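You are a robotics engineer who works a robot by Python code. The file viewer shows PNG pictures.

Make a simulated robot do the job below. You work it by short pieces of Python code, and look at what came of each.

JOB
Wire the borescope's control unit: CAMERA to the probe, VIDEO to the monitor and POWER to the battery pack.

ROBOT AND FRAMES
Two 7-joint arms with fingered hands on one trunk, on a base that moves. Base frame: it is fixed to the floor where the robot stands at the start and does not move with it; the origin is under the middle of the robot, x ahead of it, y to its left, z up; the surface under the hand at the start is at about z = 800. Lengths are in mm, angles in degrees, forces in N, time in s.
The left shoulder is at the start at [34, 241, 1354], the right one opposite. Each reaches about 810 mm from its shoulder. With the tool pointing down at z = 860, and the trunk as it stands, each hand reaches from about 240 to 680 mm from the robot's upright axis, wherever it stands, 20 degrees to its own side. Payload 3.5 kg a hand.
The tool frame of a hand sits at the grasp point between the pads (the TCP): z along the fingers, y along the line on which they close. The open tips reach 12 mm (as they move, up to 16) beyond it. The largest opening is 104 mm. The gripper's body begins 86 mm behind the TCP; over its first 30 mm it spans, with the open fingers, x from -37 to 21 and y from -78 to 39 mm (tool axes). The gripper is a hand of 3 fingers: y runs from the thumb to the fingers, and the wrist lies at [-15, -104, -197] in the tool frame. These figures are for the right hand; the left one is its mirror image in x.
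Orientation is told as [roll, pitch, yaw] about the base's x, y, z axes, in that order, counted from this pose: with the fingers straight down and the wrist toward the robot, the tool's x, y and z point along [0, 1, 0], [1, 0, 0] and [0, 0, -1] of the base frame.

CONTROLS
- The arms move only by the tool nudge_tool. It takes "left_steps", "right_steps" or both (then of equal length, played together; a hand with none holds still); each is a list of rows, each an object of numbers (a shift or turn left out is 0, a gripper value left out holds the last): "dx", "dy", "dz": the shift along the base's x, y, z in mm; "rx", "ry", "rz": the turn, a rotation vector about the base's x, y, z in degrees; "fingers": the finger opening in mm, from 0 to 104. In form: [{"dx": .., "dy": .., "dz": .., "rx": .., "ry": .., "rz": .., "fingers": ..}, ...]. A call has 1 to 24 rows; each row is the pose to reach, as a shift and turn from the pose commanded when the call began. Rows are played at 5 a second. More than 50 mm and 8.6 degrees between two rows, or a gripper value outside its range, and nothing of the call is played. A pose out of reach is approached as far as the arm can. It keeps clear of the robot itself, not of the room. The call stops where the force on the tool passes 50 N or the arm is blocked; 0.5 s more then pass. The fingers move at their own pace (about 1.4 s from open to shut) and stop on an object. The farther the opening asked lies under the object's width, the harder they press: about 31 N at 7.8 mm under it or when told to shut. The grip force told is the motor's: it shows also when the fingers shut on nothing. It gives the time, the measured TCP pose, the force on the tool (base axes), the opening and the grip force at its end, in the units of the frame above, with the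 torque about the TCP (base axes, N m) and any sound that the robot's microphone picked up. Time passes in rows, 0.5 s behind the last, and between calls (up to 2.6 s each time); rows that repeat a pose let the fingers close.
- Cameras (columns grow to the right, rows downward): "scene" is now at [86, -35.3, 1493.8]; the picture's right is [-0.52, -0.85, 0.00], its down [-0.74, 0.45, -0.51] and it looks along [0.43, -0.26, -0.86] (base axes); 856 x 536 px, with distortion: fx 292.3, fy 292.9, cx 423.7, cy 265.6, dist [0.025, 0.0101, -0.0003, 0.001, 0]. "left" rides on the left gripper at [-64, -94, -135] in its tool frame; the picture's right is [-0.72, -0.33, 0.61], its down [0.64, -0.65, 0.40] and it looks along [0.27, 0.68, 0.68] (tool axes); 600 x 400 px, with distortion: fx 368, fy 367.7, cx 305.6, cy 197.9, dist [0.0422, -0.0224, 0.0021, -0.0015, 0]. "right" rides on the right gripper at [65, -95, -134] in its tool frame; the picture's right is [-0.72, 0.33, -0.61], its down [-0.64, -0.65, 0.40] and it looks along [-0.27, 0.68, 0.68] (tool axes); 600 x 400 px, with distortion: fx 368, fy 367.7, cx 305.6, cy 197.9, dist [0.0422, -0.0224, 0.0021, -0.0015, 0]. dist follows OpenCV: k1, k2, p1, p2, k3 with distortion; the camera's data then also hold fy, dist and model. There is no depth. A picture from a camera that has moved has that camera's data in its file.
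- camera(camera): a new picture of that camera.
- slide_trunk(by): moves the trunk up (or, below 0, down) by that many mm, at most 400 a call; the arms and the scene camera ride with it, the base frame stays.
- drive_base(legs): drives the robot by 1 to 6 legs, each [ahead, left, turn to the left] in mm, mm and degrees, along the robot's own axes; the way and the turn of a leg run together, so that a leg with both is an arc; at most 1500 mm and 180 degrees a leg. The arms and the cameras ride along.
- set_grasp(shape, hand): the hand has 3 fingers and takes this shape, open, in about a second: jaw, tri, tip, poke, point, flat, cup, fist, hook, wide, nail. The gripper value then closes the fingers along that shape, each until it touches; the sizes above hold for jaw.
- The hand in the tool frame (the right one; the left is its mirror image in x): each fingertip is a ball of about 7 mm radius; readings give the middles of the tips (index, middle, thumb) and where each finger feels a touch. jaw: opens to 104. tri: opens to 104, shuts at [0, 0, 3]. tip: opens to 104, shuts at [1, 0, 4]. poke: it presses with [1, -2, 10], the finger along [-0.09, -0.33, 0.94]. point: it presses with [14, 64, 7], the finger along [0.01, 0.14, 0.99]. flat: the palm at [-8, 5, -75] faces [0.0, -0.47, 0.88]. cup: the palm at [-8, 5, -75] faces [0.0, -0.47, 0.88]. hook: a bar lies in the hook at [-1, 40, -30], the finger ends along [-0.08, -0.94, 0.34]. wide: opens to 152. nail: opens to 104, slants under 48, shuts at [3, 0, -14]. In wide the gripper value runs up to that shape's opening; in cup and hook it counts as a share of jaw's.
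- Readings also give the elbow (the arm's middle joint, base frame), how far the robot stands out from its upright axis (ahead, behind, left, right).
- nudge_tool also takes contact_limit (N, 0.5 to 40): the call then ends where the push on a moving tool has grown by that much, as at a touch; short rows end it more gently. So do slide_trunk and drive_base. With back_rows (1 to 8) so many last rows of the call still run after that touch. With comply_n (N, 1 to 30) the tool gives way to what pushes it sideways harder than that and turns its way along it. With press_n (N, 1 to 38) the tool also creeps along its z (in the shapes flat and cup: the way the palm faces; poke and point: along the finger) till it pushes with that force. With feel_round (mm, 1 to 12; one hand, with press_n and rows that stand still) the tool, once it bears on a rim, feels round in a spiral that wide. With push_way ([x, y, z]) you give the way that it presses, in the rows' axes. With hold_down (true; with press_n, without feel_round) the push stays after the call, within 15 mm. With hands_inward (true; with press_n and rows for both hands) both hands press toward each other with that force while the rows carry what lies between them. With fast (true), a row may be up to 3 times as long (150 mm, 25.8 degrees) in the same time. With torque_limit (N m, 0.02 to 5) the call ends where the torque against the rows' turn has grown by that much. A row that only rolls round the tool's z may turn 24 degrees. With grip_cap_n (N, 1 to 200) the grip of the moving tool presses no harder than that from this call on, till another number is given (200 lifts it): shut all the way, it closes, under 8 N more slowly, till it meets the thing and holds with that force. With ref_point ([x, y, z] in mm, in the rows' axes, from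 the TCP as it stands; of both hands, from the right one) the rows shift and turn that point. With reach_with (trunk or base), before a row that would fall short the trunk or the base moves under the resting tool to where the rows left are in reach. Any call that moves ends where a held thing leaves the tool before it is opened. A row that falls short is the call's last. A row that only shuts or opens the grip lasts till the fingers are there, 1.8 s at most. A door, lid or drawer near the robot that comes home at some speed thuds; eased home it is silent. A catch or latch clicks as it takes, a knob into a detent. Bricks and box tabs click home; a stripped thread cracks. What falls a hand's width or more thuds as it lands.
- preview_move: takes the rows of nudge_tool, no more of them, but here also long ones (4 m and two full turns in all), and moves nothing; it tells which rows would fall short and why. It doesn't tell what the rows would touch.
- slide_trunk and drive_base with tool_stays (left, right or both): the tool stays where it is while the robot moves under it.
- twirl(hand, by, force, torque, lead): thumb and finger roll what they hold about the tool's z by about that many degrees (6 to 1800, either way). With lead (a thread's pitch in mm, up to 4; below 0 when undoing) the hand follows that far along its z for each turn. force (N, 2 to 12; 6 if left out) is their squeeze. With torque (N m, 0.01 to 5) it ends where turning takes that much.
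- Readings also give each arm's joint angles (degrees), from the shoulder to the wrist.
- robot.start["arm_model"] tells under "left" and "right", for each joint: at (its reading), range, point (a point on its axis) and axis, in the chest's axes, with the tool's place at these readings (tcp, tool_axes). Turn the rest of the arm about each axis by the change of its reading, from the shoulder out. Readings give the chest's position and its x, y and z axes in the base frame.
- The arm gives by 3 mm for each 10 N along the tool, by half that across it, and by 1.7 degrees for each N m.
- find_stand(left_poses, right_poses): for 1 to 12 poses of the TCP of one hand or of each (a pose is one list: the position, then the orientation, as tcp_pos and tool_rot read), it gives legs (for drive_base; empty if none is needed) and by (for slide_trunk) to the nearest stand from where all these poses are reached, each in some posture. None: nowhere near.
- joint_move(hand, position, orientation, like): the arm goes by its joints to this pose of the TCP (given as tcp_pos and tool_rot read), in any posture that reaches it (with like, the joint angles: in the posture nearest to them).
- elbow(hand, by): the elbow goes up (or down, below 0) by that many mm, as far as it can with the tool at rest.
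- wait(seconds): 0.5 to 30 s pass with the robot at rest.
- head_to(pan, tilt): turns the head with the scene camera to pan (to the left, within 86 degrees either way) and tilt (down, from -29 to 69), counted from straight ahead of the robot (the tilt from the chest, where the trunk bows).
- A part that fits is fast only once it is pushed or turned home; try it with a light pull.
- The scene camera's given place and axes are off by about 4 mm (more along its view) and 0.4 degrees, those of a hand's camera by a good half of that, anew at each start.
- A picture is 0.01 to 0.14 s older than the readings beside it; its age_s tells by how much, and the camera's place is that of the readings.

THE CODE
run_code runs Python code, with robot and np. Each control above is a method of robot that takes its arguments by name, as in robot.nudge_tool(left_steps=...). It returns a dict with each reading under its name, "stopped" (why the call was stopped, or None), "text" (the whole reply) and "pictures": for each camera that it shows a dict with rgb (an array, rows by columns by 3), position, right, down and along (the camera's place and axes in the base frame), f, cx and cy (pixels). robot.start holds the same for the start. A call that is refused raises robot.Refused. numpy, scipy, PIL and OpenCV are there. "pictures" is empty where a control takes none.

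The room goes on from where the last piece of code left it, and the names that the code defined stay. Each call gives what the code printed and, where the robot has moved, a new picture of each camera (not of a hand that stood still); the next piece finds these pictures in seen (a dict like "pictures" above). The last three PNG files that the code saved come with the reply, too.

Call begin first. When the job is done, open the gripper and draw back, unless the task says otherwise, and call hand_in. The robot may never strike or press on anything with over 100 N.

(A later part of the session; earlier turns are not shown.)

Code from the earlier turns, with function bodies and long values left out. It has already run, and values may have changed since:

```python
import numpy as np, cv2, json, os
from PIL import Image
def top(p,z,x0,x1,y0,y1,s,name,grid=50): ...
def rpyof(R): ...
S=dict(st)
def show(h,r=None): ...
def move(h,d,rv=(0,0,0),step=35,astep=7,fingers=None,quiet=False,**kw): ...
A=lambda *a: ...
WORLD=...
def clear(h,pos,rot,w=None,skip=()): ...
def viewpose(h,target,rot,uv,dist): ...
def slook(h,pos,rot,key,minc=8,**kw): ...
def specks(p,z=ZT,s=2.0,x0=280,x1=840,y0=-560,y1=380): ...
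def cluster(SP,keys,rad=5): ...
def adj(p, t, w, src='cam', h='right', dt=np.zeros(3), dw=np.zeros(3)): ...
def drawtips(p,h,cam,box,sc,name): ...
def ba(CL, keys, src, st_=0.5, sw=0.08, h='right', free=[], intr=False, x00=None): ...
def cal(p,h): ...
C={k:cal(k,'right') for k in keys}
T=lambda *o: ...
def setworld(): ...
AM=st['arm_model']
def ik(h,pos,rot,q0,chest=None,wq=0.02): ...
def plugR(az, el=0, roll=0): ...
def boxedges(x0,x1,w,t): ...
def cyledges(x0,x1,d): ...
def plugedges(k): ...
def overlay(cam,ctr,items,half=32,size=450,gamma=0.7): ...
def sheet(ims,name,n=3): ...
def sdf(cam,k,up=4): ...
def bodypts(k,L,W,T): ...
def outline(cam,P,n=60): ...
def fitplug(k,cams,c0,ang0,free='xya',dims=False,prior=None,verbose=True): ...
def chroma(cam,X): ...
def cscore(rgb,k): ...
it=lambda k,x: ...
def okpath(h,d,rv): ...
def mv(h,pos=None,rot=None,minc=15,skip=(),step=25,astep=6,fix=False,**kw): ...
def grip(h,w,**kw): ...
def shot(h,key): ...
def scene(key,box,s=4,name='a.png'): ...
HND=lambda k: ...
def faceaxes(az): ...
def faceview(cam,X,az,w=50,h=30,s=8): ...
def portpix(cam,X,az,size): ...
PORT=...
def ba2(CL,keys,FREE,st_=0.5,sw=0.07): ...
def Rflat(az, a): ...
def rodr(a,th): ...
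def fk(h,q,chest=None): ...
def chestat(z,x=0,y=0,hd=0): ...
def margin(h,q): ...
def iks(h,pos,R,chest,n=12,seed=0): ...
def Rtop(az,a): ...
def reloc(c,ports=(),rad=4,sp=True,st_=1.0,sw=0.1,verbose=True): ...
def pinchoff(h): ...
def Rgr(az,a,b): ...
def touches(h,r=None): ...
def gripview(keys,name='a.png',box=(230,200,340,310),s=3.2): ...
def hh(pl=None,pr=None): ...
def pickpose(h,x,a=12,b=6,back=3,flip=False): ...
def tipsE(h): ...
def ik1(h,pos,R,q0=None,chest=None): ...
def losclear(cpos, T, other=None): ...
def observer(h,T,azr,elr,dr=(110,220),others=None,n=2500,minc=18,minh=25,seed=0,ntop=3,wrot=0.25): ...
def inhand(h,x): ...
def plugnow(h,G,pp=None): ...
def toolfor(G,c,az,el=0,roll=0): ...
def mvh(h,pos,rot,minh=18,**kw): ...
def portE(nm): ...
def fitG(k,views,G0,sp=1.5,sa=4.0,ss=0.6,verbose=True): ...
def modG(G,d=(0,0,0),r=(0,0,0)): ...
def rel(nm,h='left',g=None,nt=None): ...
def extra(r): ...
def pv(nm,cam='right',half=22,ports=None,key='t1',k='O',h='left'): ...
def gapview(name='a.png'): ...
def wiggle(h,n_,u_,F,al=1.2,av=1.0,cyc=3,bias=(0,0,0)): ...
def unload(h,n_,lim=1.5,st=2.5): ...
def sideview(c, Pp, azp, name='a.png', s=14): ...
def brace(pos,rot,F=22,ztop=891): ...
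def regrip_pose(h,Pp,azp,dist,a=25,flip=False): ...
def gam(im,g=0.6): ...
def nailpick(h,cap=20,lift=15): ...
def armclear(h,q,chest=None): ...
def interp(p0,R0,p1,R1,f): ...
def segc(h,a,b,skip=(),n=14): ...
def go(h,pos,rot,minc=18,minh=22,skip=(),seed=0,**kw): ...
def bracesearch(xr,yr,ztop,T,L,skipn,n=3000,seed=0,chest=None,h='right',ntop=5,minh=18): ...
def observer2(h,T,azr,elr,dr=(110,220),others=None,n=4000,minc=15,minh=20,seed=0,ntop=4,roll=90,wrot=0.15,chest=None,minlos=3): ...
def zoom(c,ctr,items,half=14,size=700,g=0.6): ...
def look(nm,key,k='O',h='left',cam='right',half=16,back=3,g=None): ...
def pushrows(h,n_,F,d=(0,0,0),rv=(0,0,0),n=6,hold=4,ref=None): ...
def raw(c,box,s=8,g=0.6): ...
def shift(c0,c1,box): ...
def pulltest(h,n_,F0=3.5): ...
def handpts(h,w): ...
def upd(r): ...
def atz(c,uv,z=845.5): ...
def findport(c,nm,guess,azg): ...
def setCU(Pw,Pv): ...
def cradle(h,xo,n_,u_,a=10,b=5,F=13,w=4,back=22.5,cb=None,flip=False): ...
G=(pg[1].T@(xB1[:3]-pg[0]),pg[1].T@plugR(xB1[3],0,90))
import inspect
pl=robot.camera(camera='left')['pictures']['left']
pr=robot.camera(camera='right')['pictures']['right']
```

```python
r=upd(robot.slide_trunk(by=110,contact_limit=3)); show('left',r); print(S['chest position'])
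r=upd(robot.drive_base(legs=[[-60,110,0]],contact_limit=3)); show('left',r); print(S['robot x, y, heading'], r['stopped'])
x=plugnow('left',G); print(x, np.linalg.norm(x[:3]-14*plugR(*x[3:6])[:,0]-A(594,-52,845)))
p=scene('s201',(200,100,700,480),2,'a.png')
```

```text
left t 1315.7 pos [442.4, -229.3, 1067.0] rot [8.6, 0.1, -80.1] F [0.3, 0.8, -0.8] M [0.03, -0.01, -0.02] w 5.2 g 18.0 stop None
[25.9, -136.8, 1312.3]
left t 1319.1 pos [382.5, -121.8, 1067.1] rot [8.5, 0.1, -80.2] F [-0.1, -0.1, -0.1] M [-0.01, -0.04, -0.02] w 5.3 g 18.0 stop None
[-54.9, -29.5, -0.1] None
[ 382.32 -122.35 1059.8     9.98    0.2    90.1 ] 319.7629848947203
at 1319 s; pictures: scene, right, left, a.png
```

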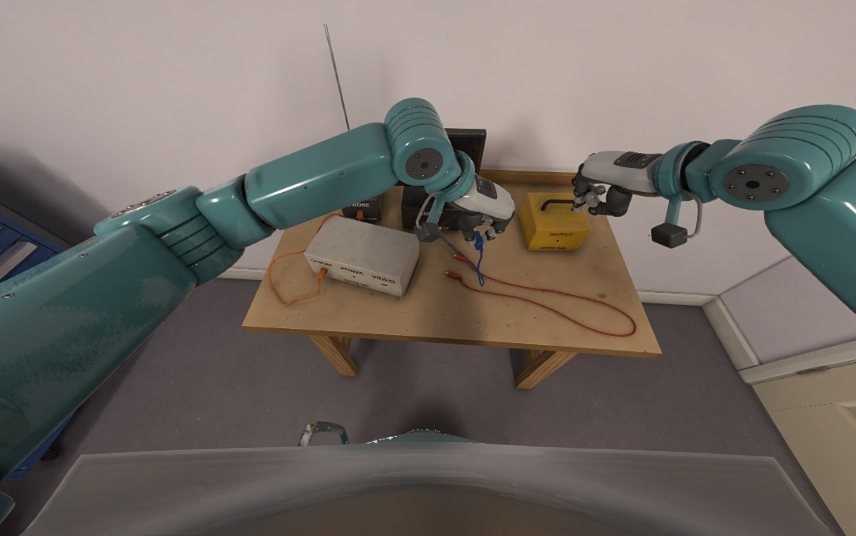

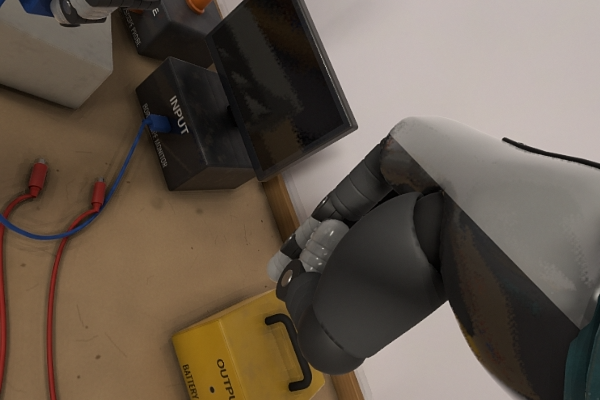

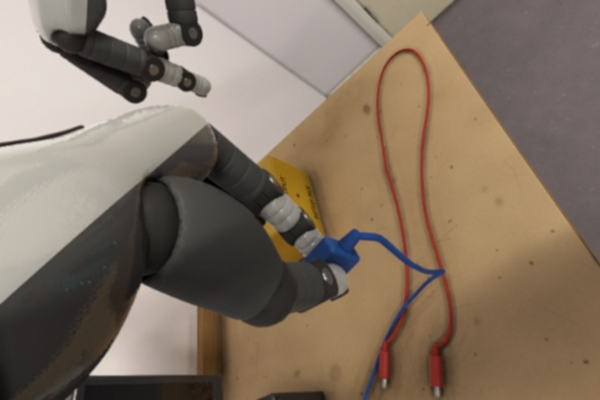

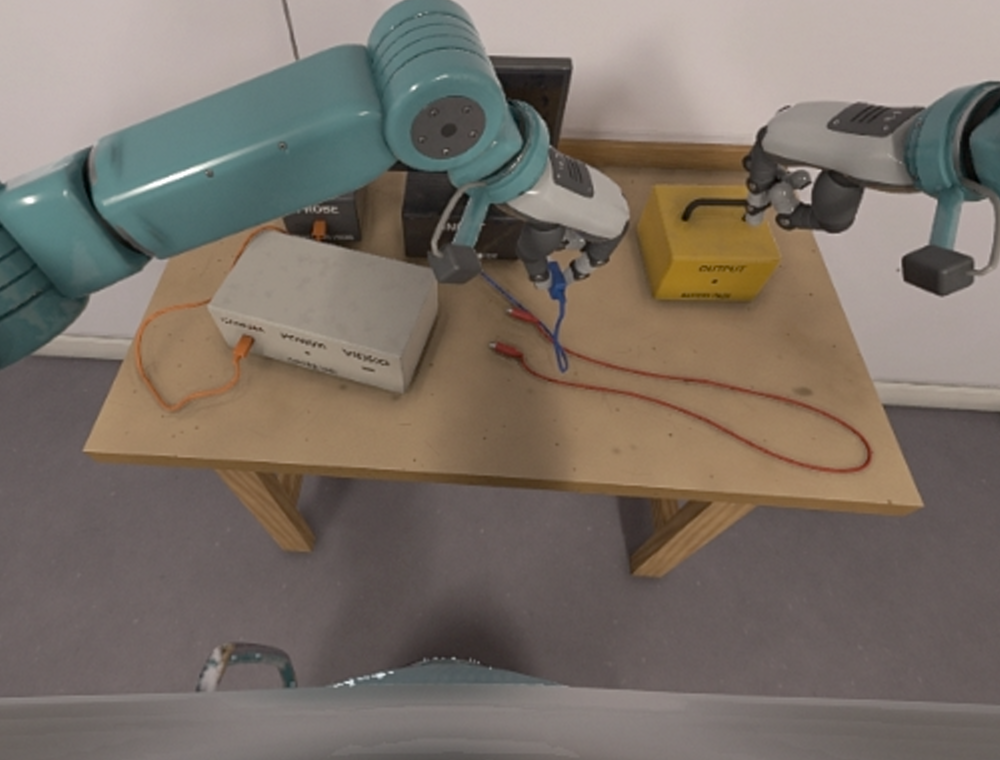

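```python
def chord():
    x=plugnow('left',G); return round(float(np.linalg.norm(x[:3]-22*plugR(*x[3:6])[:,0]-A(594,-52,845))),1)
mv('left',*toolfor(G,(375,-40,1040),40,0,90),contact_limit=2.5,step=12,astep=4); print(chord())
r=upd(robot.drive_base(legs=[[-70,30,0]],contact_limit=2.5)); show('left',r); print(S['robot x, y, heading'], r['stopped'],chord())
p=scene('s202',(200,100,700,480),2,'a.png')
```

```text
left t 1323.2 pos [374.1, -40.0, 1045.7] rot [8.3, -0.1, -50.1] F [0.1, 0.8, -1.0] M [0.02, 0.0, -0.03] w 5.5 g 18.3 stop None
   q [62.4, 21.8, -70.1, 114.0, 40.1, -79.4, 29.2] {}
305.6
left t 1325.5 pos [303.3, -7.5, 1046.4] rot [8.3, 0.0, -50.1] F [-0.3, 1.1, 0.6] M [0.0, -0.02, -0.02] w 5.5 g 18.1 stop None
[-128.3, 4.9, 0.0] None 364.8
at 1326 s; pictures: scene, right, left, a.png
```

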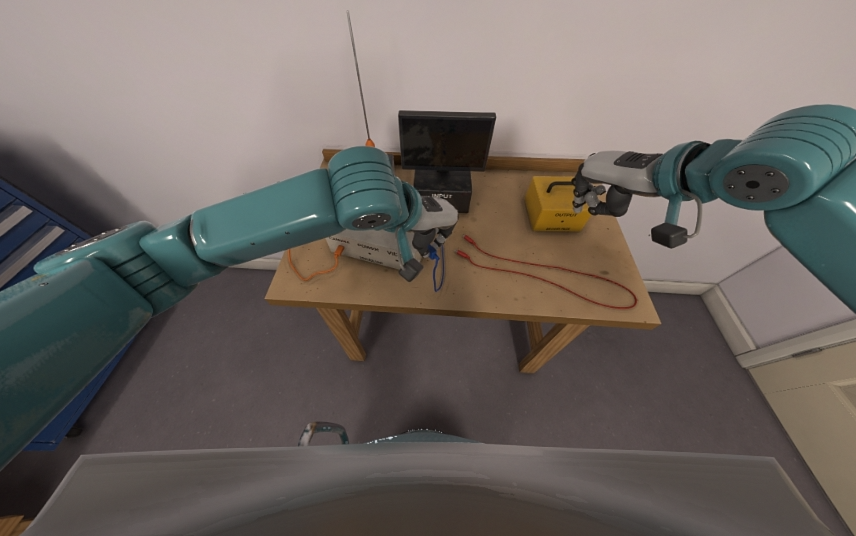

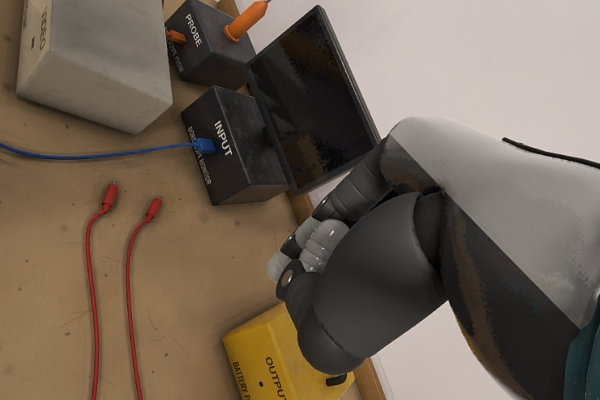

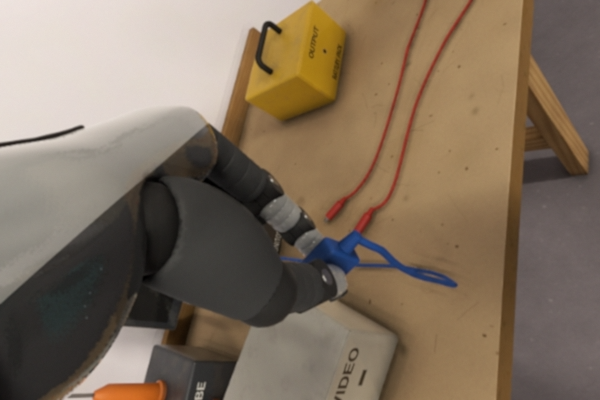

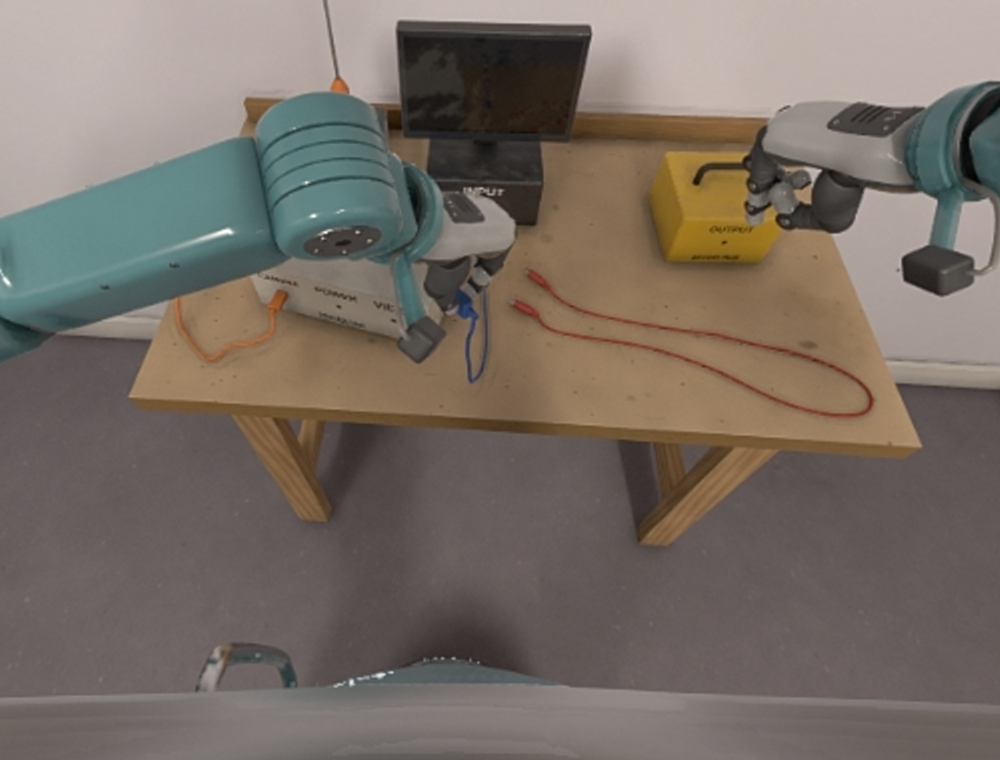

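```python
r=upd(robot.slide_trunk(by=-130,contact_limit=3)); show('left',r); print(S['chest position'],chord())
print(WORLD)
for az,c in((45,(385,-40)),(45,(390,-55)),(60,(385,-45)),(30,(385,-55))):
    for roll in(90,55,45):
        p,R=toolfor(G,(*c,812),az,0,roll); print(az,c,roll,rpyof(R).round(0),{k:v for k,v in clear('left',p,R,30).items() if v<60})
```

```text
left t 1334.9 pos [302.3, -8.2, 916.3] rot [8.3, -0.1, -50.1] F [-0.2, 0.2, 0.5] M [0.02, -0.03, -0.02] w 5.5 g 17.9 stop None
[-74.5, 1.2, 1183.9] 316.3
{'table': (array([560. , -90. , 785.5]), array([265., 480.,  15.]), array([[ 1.  ,  0.07,  0.  ],
       [-0.07,  1.  , -0.  ],
       [-0.  ,  0.  ,  1.  ]])), 'cu': (array([508.09, 120.39, 845.5 ]), array([ 69.5, 122.5,  45. ]), array([[ 0.96,  0.29,  0.  ],
       [-0.29,  0.96, -0.  ],
       [-0.  ,  0.  ,  1.  ]])), 'mon': (array([693.68, -54.7 , 845.5 ]), array([64., 84., 45.]), array([[ 1.  ,  0.03,  0.  ],
       [-0.03,  1.  , -0.  ],
       [-0.  ,  0.  ,  1.  ]])), 'screen': (array([726.76, -53.53, 985.  ]), array([ 27.5, 122.5,  95. ]), array([[ 1.  ,  0.03,  0.  ],
       [-0.03,  1.  , -0.  ],
       [-0.  ,  0.  ,  1.  ]])), 'probe': (array([716.1, 152. , 846.5]), array([52., 52., 46.]), array([[1., 0., 0.],
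       [0., 1., 0.],
       [0., 0., 1.]])), 'rod': (array([ 730.,  152., 1100.]), array([ 17.,  17., 250.]), array([[1., 0., 0.],
       [0., 1., 0.],
       [0., 0., 1.]])), 'bat': (array([ 605.39, -390.32,  868.  ]), array([51. , 69.5, 67.5]), array([[ 1.  ,  0.03,  0.  ],
       [-0.03,  1.  , -0.  ],
       [-0.  ,  0.  ,  1.  ]]))}
45 (385, -40) 90 [  8.   0. -45.] {'table': 6.0, 'cu': 46.9}
45 (385, -40) 55 [  8. -35. -45.] {'table': -6.4, 'cu': 42.3}
45 (385, -40) 45 [  8. -45. -45.] {'table': -10.1, 'cu': 40.9}
45 (390, -55) 90 [  8.   0. -45.] {'table': 6.0, 'cu': 54.4}
45 (390, -55) 55 [  8. -35. -45.] {'table': -6.4, 'cu': 45.1}
45 (390, -55) 45 [  8. -45. -45.] {'table': -10.1, 'cu': 48.3}
60 (385, -45) 90 [  8.   0. -30.] {'table': 6.0, 'cu': 54.5}
60 (385, -45) 55 [  8. -35. -30.] {'table': -6.4, 'cu': 50.9}
60 (385, -45) 45 [  8. -45. -30.] {'table': -10.1, 'cu': 50.1}
30 (385, -55) 90 [  8.   0. -60.] {'table': 6.0, 'cu': 48.2}
30 (385, -55) 55 [  8. -35. -60.] {'table': -6.4, 'cu': 34.2}
30 (385, -55) 45 [  8. -45. -60.] {'table': -10.1, 'cu': 34.9}
at 1335 s; pictures: scene, right, left
```

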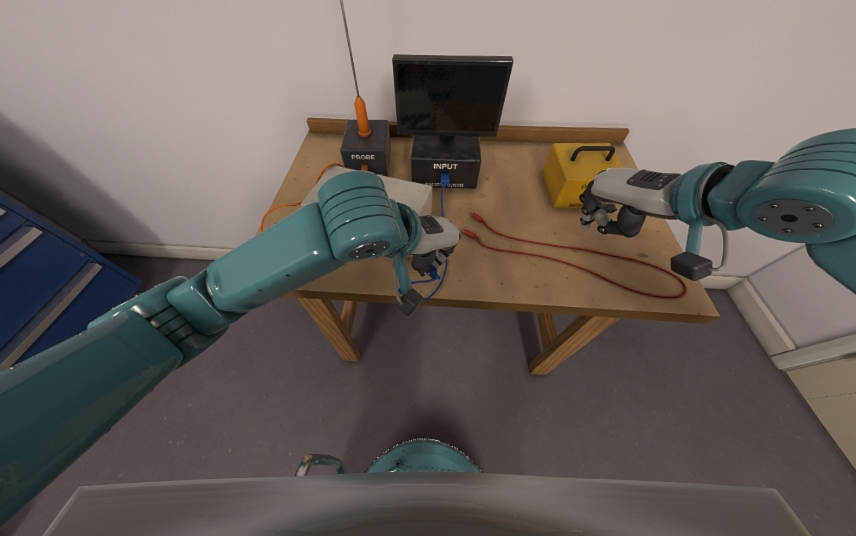

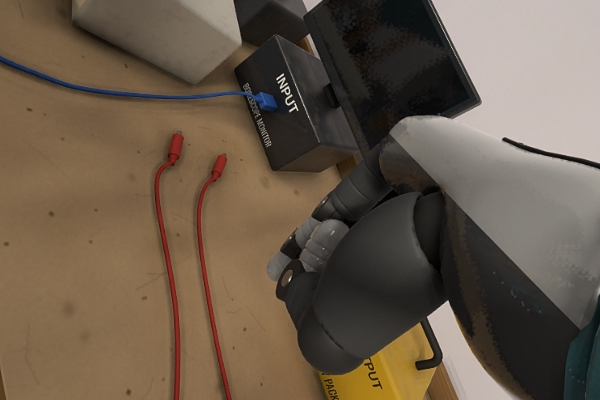

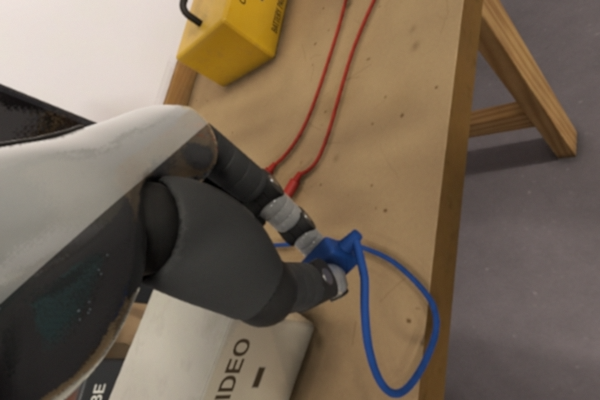

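```python
cl=shot('left','l203'); cr=shot('right','r203')
a=top(cl,803,250,650,-250,150,2,'a.png'); b=top(cr,803,250,650,-250,150,2,'b.png')
sheet([a,b],'c.png',2)
import os; os.remove('a.png'); os.remove('b.png')
```

```text
at 1336 s; pictures: scene, c.png
```

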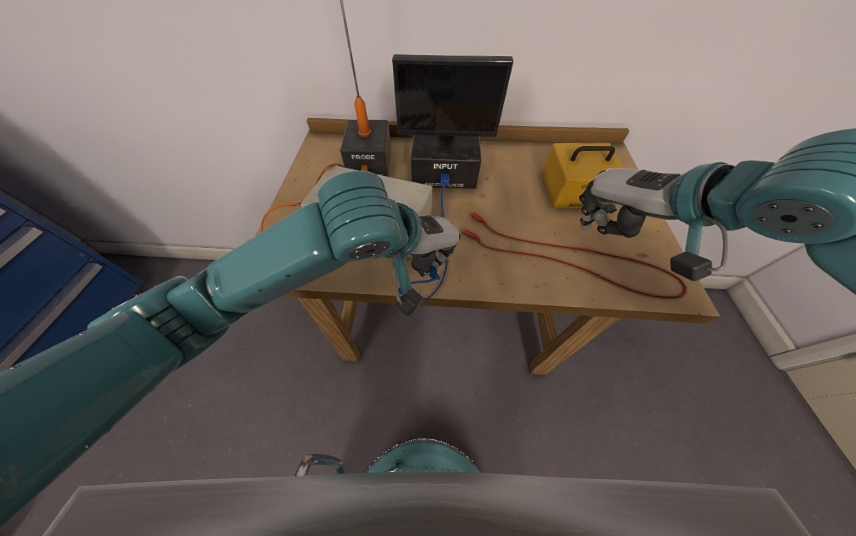

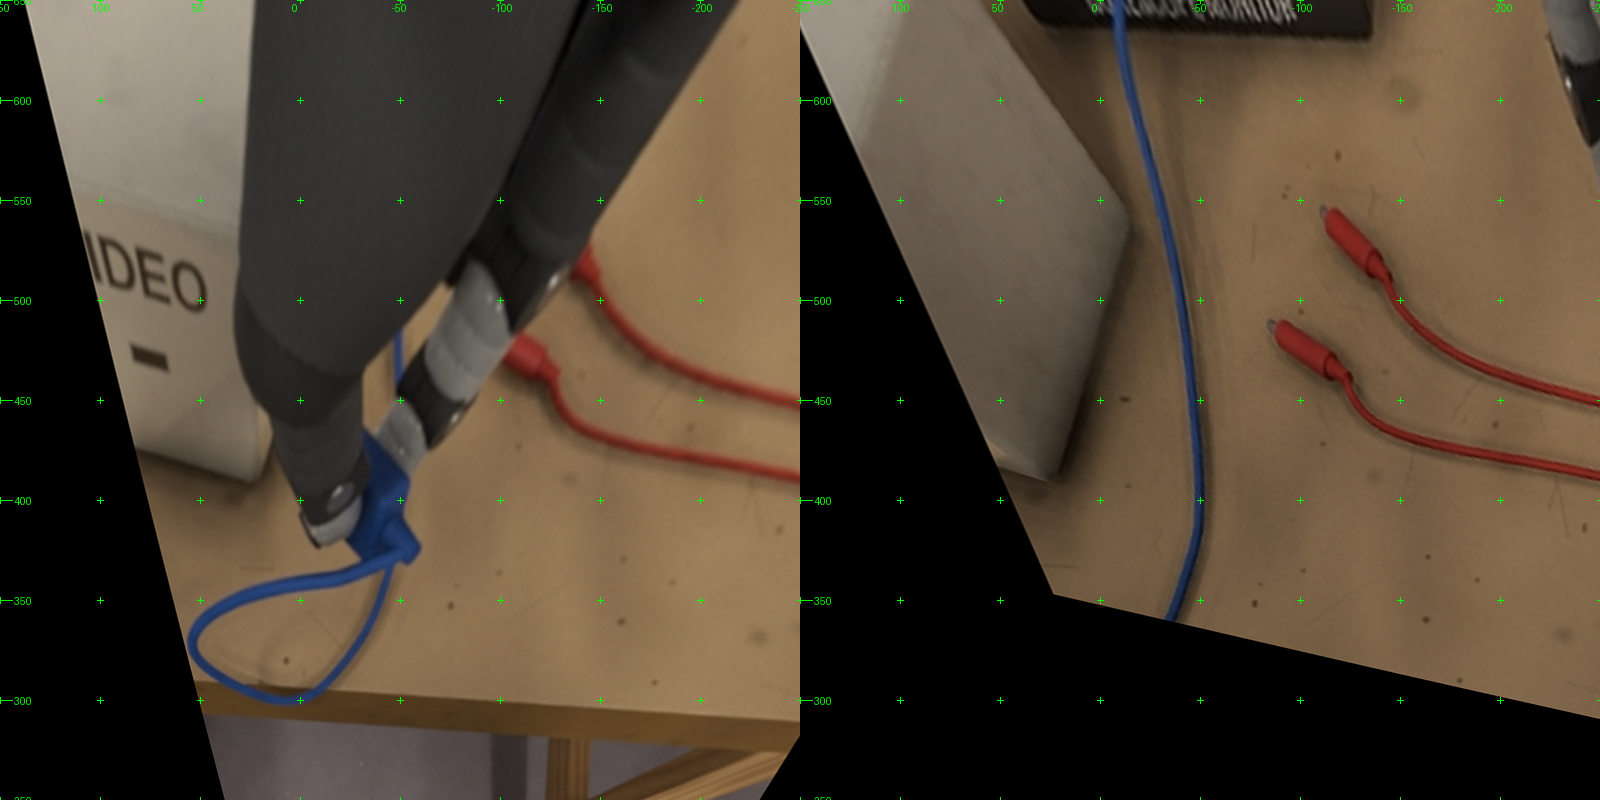

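```python
Pv=PORT['VIDEO'][0]; azv=PORT['VIDEO'][1]; print(Pv,azv)
nV=plugR(azv)[:,0]
Gn=(A(2.3,-0.7,-9.6),Rgr(0,14,6).T@plugR(0))
poses={'lay':toolfor(G,(368,45,820),15,0,55),'pick':(A(362,50,800),Rgr(15,14,6)),'ins':toolfor(Gn,Pv-14*nV,azv)}
for k,(p,R) in poses.items(): print(k,p,rpyof(R).round(0),{a:v for a,v in clear('left',p,R,20).items() if v<60})
for bx in(-128,-60,0):
  for by in(5,70,140):
    for cz in (1184,):
        ch=chestat(cz,bx,by); o=[]
        for k,(p,R) in poses.items():
            q,e=ik1('left',p,R,chest=ch); o.append((k,round(e,1),round(margin('left',q)),armclear('left',q,ch)))
        q,e=ik1('right',A(485,62,934),[-45,-28,81.5],chest=ch); o.append(('obs',round(e,1),round(margin('right',q))))
        print(bx,by,cz,o)
print(S['left_joint angles'],S['right_joint angles'],AM['left']['range'])
```

```text
[418.6   64.24 845.5 ] -17.11855798960363
lay [367.09  49.53 825.68] [  8. -35. -75.] {'table': 4.4, 'cu': 18.6}
pick [362.  50. 800.] [ 14.  -6. -76.] {'table': -13.2, 'cu': 22.5}
ins [404.78  66.72 835.75] [  14.   -6. -109.] {'table': 22.5, 'cu': -5.8}
-128 5 1184 [('lay', 0.0, 51, 55.3), ('pick', 0.0, 46, 70.2), ('ins', 0.0, 48, 40.9), ('obs', 0.0, 41)]
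-128 70 1184 [('lay', 0.0, 51, 55.3), ('pick', 0.0, 47, 70.2), ('ins', 0.0, 42, 40.9), ('obs', 0.0, 50)]
-128 140 1184 [('lay', 0.0, 39, 55.3), ('pick', 0.0, 32, 70.2), ('ins', 0.0, 29, 40.9), ('obs', 0.0, 48)]
-60 5 1184 [('lay', 0.0, 37, 55.3), ('pick', 0.0, 30, 70.2), ('ins', 0.0, 51, 40.9), ('obs', 0.0, 39)]
-60 70 1184 [('lay', 0.0, 39, 55.3), ('pick', 0.0, 35, 70.2), ('ins', 0.0, 49, 40.9), ('obs', 0.0, 34)]
-60 140 1184 [('lay', 0.0, 44, 55.3), ('pick', 0.0, 36, 70.2), ('ins', 0.0, 36, 40.9), ('obs', 0.0, 31)]
0 5 1184 [('lay', 0.0, 26, 55.3), ('pick', 0.0, 19, 70.2), ('ins', 0.0, 36, 40.9), ('obs', 0.0, 27)]
0 70 1184 [('lay', 0.0, 28, 55.3), ('pick', 0.0, 24, 70.2), ('ins', 0.0, 40, 40.9), ('obs', 0.0, 21)]
0 140 1184 [('lay', 0.0, 33, 55.3), ('pick', 0.0, 33, 70.2), ('ins', 0.0, 40, 40.9), ('obs', 0.0, 18)]
[54.5, 17.2, -59.2, 120.7, 32.1, -90.7, 22.9] [32.5, 63.2, -21.1, 131.1, 54.5, -65.9, 12.1] [[-66.0, 170.0], [-23.0, 147.0], [-147.0, 147.0], [2.0, 144.0], [-164.0, 164.0], [-115.0, 115.0], [-172.0, 172.0]]
at 1336 s; pictures: none, as the robot has not moved
```

```python
mv('left',*toolfor(G,(355,35,880),20,0,85),contact_limit=2.5,step=10,astep=4)
mv('left',*toolfor(G,(364,38,838),18,0,55),contact_limit=2.5,step=8,astep=4)
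cl=shot('left','l204')
a=top(cl,803,250,500,-120,180,2.5,'a.png')
p=scene('s204',(330,180,530,330),5,'b.png')
```

```text
left t 1339.3 pos [354.9, 36.4, 887.1] rot [7.9, -4.9, -70.1] F [0.5, 0.1, -0.1] M [0.01, 0.01, -0.01] w 5.5 g 18.0 stop None
   q [53.4, 29.6, -54.2, 109.3, 54.8, -66.5, -11.0] {'cu': 28.7}
left t 1342.2 pos [363.1, 41.2, 842.7] rot [9.1, -34.9, -72.3] F [0.8, 0.5, -0.7] M [-0.01, 0.01, 0.02] w 5.5 g 18.2 stop None
   q [34.4, 37.2, -48.6, 100.4, 90.0, -27.3, -57.3] {'table': 26.6, 'cu': 23.6}
at 1343 s; pictures: scene, left, a.png, b.png
```

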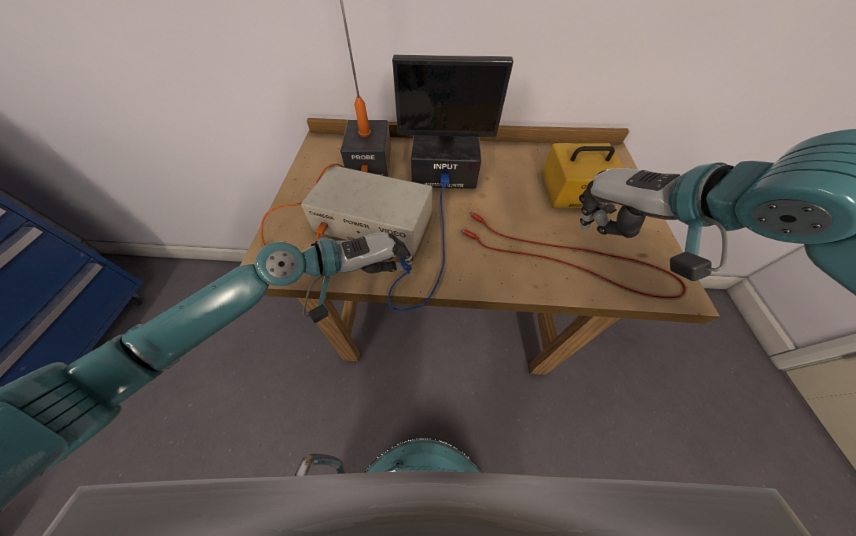

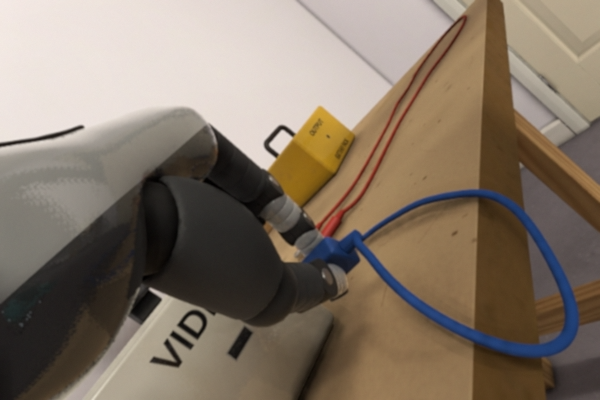

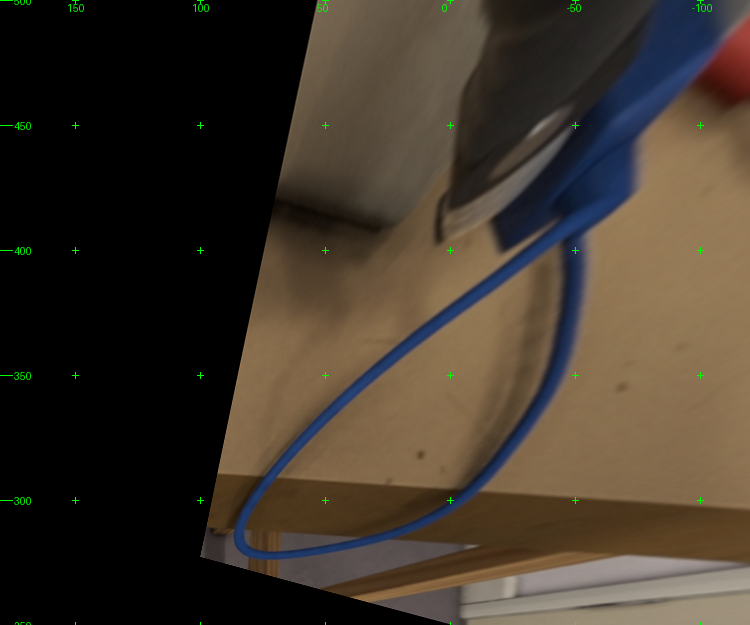

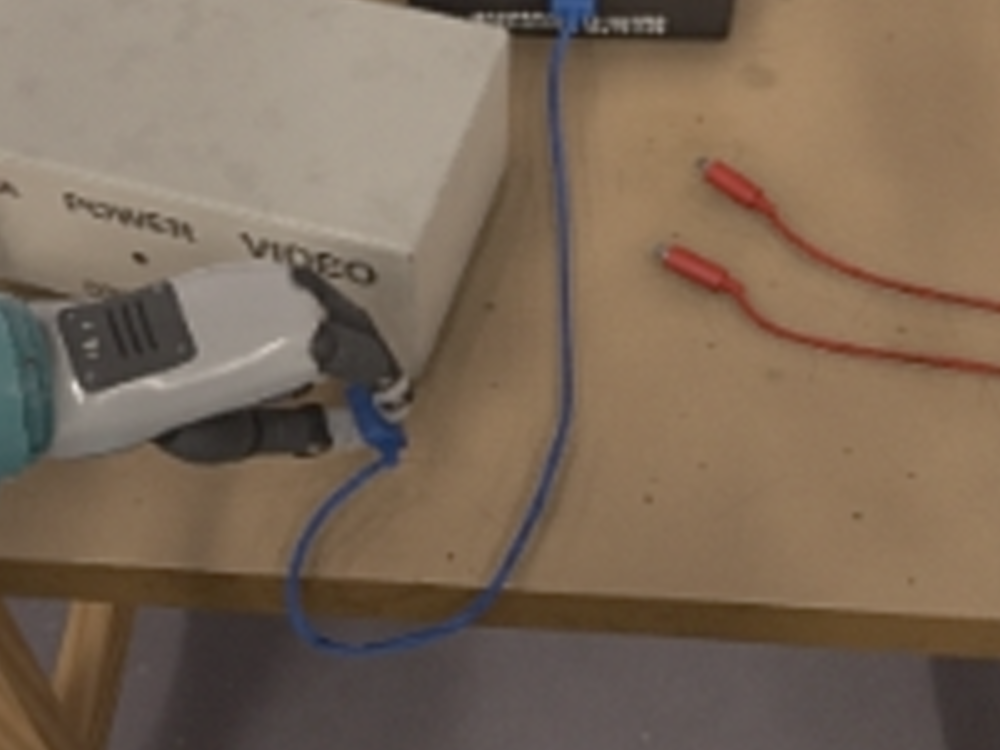

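```python
for roll in (55,60):
  for z in(820,816,813):
    p,R=toolfor(G,(366,50,z),15,0,roll); print(roll,z,[clear('left',p,R,w)['table'] for w in(5.5,14,20,30)],clear('left',p,R,20)['cu'])
r=mv('left',*toolfor(G,(365,50,826),15,0,57),minc=5,contact_limit=2.5,step=6,astep=4)
r=move('left',[0,0,-16],step=1.5,contact_limit=2); print(r.get('left_touch'),touches('left'),plugnow('left',G))
cl=shot('left','l205'); raw(cl,(220,170,420,320),5).save('a.png')
```

```text
55 820 [8.6, 6.1, 4.4, 1.6] 22.0
55 816 [4.6, 2.1, 0.4, -2.4] 22.0
55 813 [1.6, -0.9, -2.6, -5.4] 22.0
60 820 [9.6, 7.5, 6.0, 3.5] 21.4
60 816 [5.6, 3.5, 2.0, -0.5] 21.4
60 813 [2.6, 0.5, -1.0, -3.5] 21.4
left t 1344.0 pos [364.4, 53.4, 832.4] rot [8.2, -33.3, -75.3] F [-0.4, -0.3, -0.1] M [0.0, -0.05, 0.01] w 5.5 g 18.1 stop None
   q [34.9, 36.9, -46.9, 96.4, 97.7, -33.5, -66.0] {'table': 15.0, 'cu': 22.9}
left t 1346.5 pos [364.0, 54.1, 817.5] rot [8.2, -33.3, -75.4] F [-0.2, -0.2, 0.3] M [0.02, 0.01, -0.02] w 5.5 g 17.7 stop None
[[-2.2, 5.7, 4.3], None, [-1.9, -5.9, 2.5]] [array([364.3,  46.7, 816.8]), None, array([361.7,  57. , 812. ])] [364.82  49.72 811.68  14.7   -0.18  56.7 ]
Traceback (most recent call last):
  File "code216", line 6, in <module>
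    cl=shot('left','l205'); raw(cl,(220,170,420,320),5).save('a.png')
                            ^^^^^^^^^^^^^^^^^^^^^^^^^^^^^^^^
AttributeError: 'numpy.ndarray' object has no attribute 'save'. Did you mean: 'ravel'?
at 1347 s; pictures: scene, left
```

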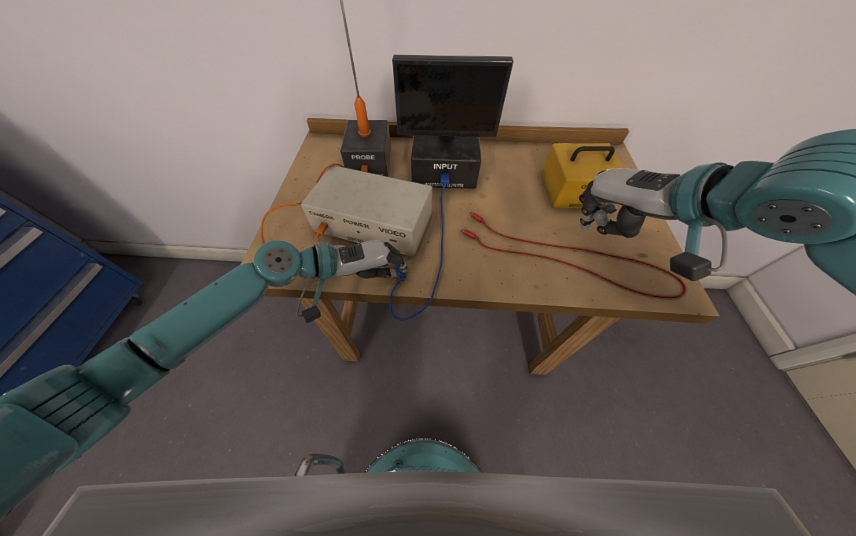

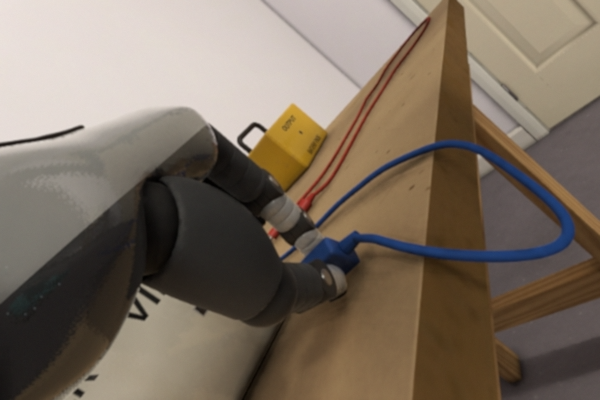

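```python
p,R=toolfor(G,(378,88,817),15,0,57); print(clear('left',p,R,16))
move('left',[0,0,5],step=3)
r=mv('left',p,R,minc=4,contact_limit=2.5,step=5,astep=4)
r=move('left',[0,0,-8],step=1.0,contact_limit=1.5); print(r.get('left_touch'),touches('left'),plugnow('left',G))
cl=shot('left','l205'); p=scene('s205',(310,190,490,330),5,'b.png')
```

```text
{'table': 3.1, 'cu': 22.3, 'mon': 237.5, 'screen': 308.3, 'probe': 264.9, 'rod': 318.1, 'bat': 425.6}
left t 1347.7 pos [363.6, 55.2, 821.1] rot [8.2, -33.2, -75.4] F [-0.4, 0.5, -1.1] M [0.01, 0.0, 0.0] w 5.5 g 18.2 stop None
left t 1349.7 pos [377.0, 92.5, 823.8] rot [8.4, -32.7, -75.1] F [0.8, 0.3, -0.7] M [-0.02, 0.01, -0.02] w 5.5 g 18.0 stop None
   q [33.2, 38.1, -41.9, 92.0, 104.3, -38.2, -74.3] {'table': 4.2, 'cu': 24.7}
left t 1352.0 pos [376.6, 91.2, 818.2] rot [8.4, -32.7, -75.0] F [-0.7, 0.1, 0.4] M [-0.01, 0.02, -0.02] w 5.5 g 17.2 stop stopped in row 8 (left hand): the force on the tool changed by as much as was asked; the commanded pose now lies on the row's line, as far along as the tool got
[[-2.3, 6.5, 4.3], None, [-2.3, -5.6, 4.4]] [array([377.1,  83.1, 817.8]), None, array([374.5,  92.9, 811.2])] [377.46  86.89 812.34  15.21  -0.01  57.3 ]
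at 1352 s; pictures: scene, left, b.png
```

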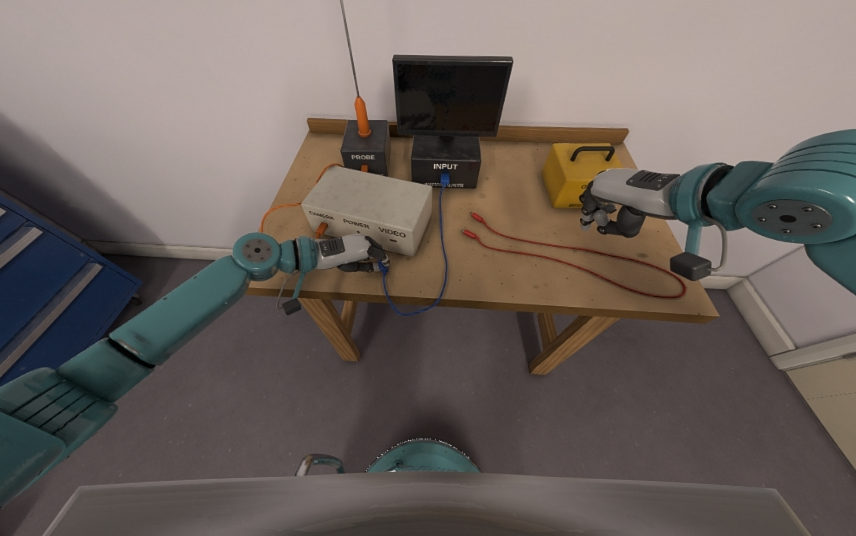

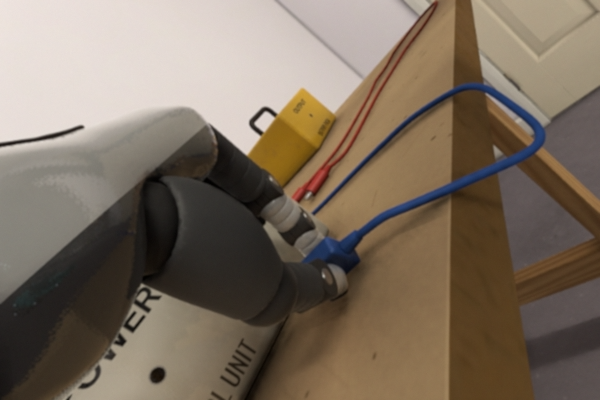

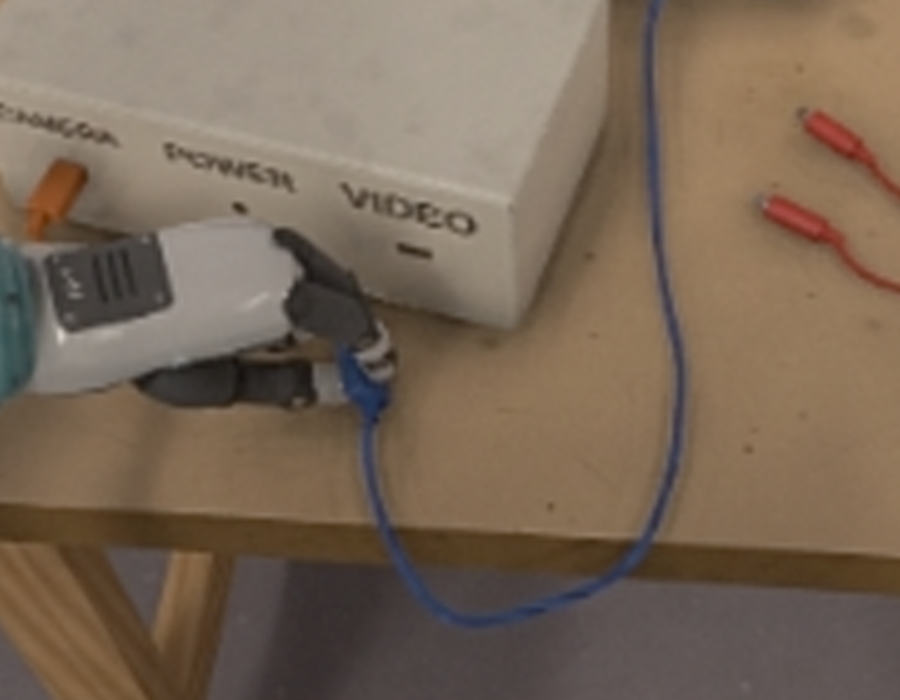

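```python
tdir=A(np.cos(np.radians(105)),np.sin(np.radians(105)),0)
rows=[]
for i in range(1,13):
    f=i/12; d=tdir*8*f+A(0,0,5.5*f); rows.append(dict(dx=float(d[0]),dy=float(d[1]),dz=float(d[2]),fingers=float(6+22*f)))
r=upd(robot.nudge_tool(left_steps=rows+[rows[-1]]*2,contact_limit=4)); show('left',r); print(r.get('left_touch'),r['left_fingertips'])
cl=shot('left','l206'); Image.fromarray(raw(cl,(220,170,420,320),5)).save('a.png')
```

```text
left t 1355.8 pos [375.9, 98.3, 823.9] rot [8.4, -32.7, -75.0] F [0.7, -0.8, 3.3] M [0.02, 0.0, -0.01] w 28.2 g 0.1 stop None
[None, None, [-2.4, -26.1, 11.4]] [[-0.3, 21.6, 4.0], [9.5, -3.4, -47.4], [1.1, -23.3, 3.1]]
at 1356 s; pictures: scene, left, a.png
```

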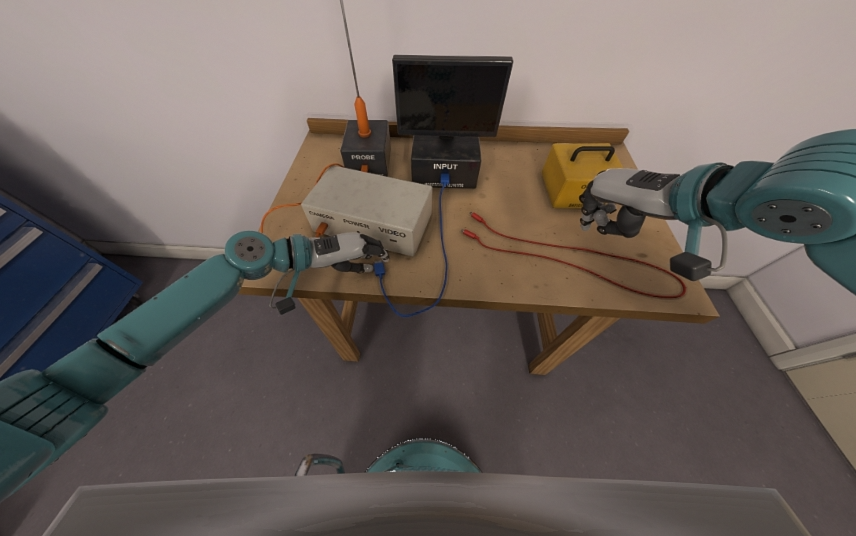

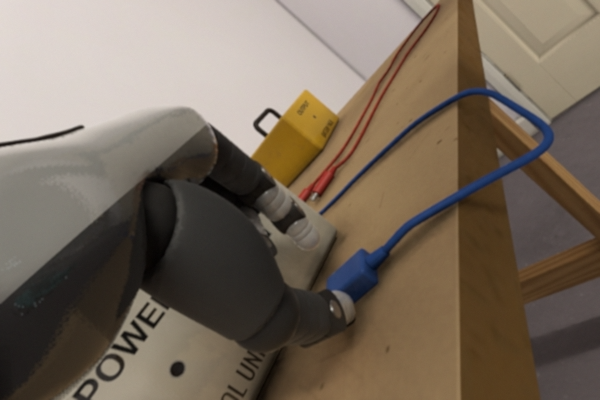

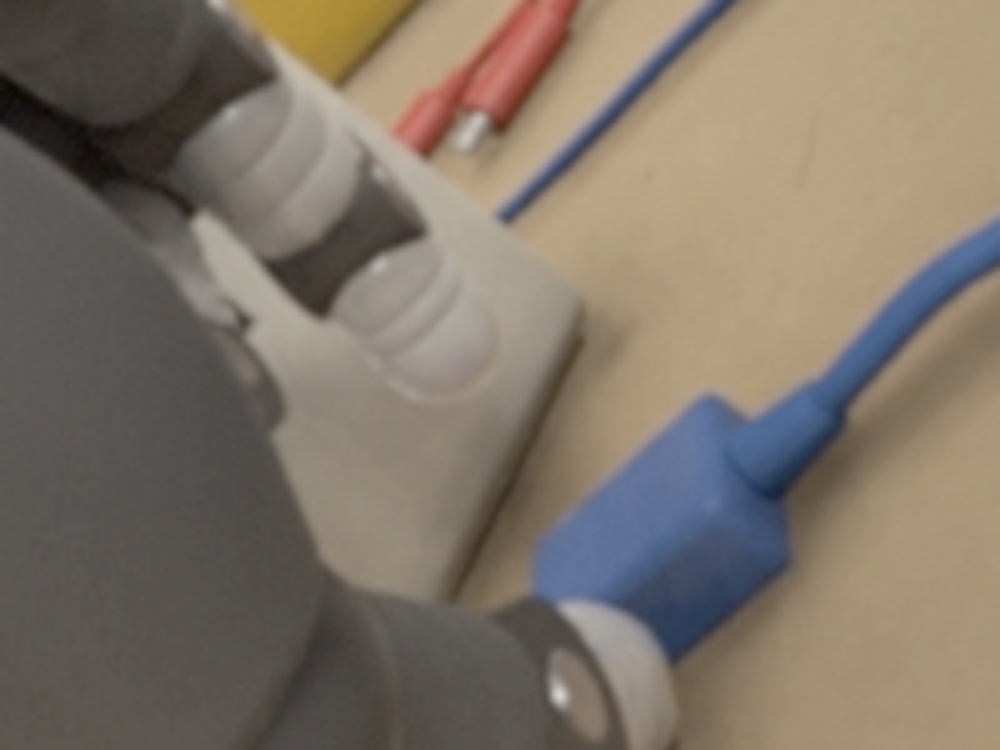

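```python
move('left',tdir*3+A(0,0,14),step=4); move('left',A(-15,5,40),step=10)
mv('left',A(345,95,885),Rgr(12,14,6),step=12,astep=5)
upd(robot.set_grasp(shape='nail',hand='left')); grip('left',32,grip_cap_n=26)
cl=shot('left','l207')
xb=fitplug('B',[cl,C['l206']],(375,88,806.2),[12,0,0],free='xya')
xb1=fitplug('B',[cl],xb[:3],xb[3:6],free='xya')
sheet([overlay(c,xb[:3],it('B',xb)) for c in (cl,C['l206'])],'a.png',2)
```

```text
left t 1357.5 pos [374.7, 102.8, 837.2] rot [8.4, -32.7, -75.1] F [0.1, 0.0, -0.2] M [0.0, -0.04, 0.0] w 26.8 g 0.1 stop None
left t 1358.9 pos [358.0, 106.6, 876.7] rot [8.4, -32.7, -75.0] F [0.2, -0.4, -0.5] M [-0.01, -0.02, -0.01] w 26.8 g 0.0 stop None
left t 1360.5 pos [346.2, 96.8, 886.9] rot [14.3, -6.2, -79.6] F [0.5, -0.3, 0.1] M [-0.01, 0.0, 0.01] w 26.9 g 0.1 stop None
   q [51.7, 43.2, -54.1, 114.4, 65.5, -57.8, -27.3] {}
left t 1363.4 pos [346.3, 96.7, 887.0] rot [14.2, -6.2, -79.6] F [-0.8, 0.2, 0.3] M [0.0, -0.01, 0.01] w 32.0 g 0.1 stop None
   tips [[-2.2, 22.9, -14.5], [9.0, -4.2, -47.7], [-2.6, -24.7, -15.5]] None
B c [373.1   94.21 806.2 ] az,el,roll [13.55  0.    0.  ] dims [27.  20.  11.5] med|r| 0.48
B c [373.24  94.23 806.2 ] az,el,roll [13.31  0.    0.  ] dims [27.  20.  11.5] med|r| 0.26
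at 1364 s; pictures: scene, left, a.png
```

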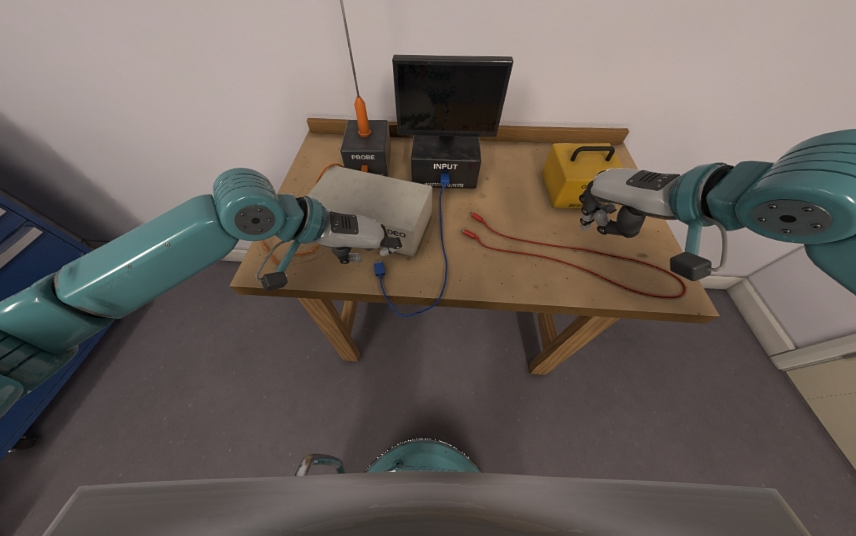

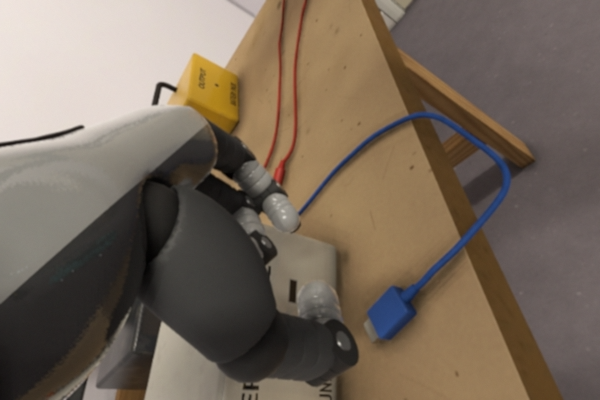

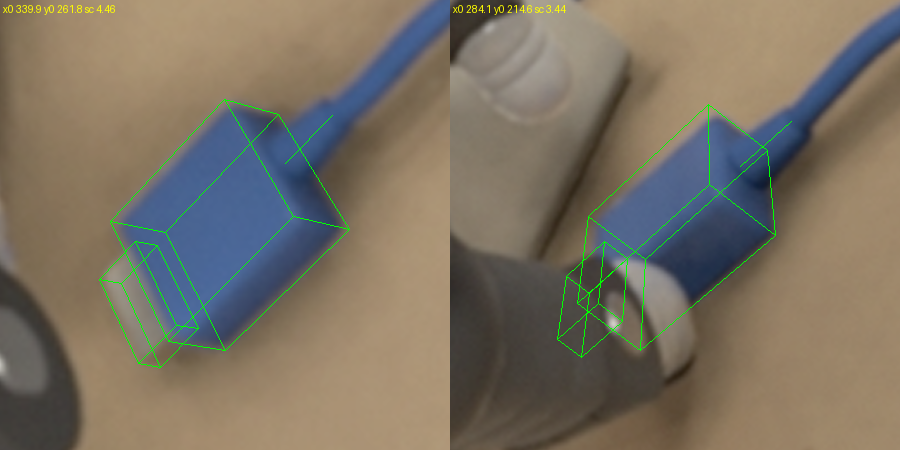

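```python
print(findport(cl,'VIDEO',PORT['VIDEO'][0],PORT['VIDEO'][1]))
print(PORT)
```

```text
(array([419.24,  63.83, 845.5 ]), array([292.49, 290.55]), 53.362735748291016)
{'CAMERA': (array([465.7 , 217.16, 845.5 ]), -17.11855798960363, (13, 5.5)), 'POWER': (array([442.15, 140.7 , 845.5 ]), -17.11855798960363, (6.2, 6.2)), 'VIDEO': (array([418.6 ,  64.24, 845.5 ]), -17.11855798960363, (15, 5.5)), 'INPUT': (array([630.12, -52.8 , 845.5 ]), -1.5, (15, 5.5)), 'PROBE': (array([664.3, 152.3, 845.5]), -0.9, (13, 5.5)), 'OUTPUT': (array([ 554.48, -387.94,  845.5 ]), -2, (6.2, 6.2))}
at 1364 s; pictures: none, as the robot has not moved
```

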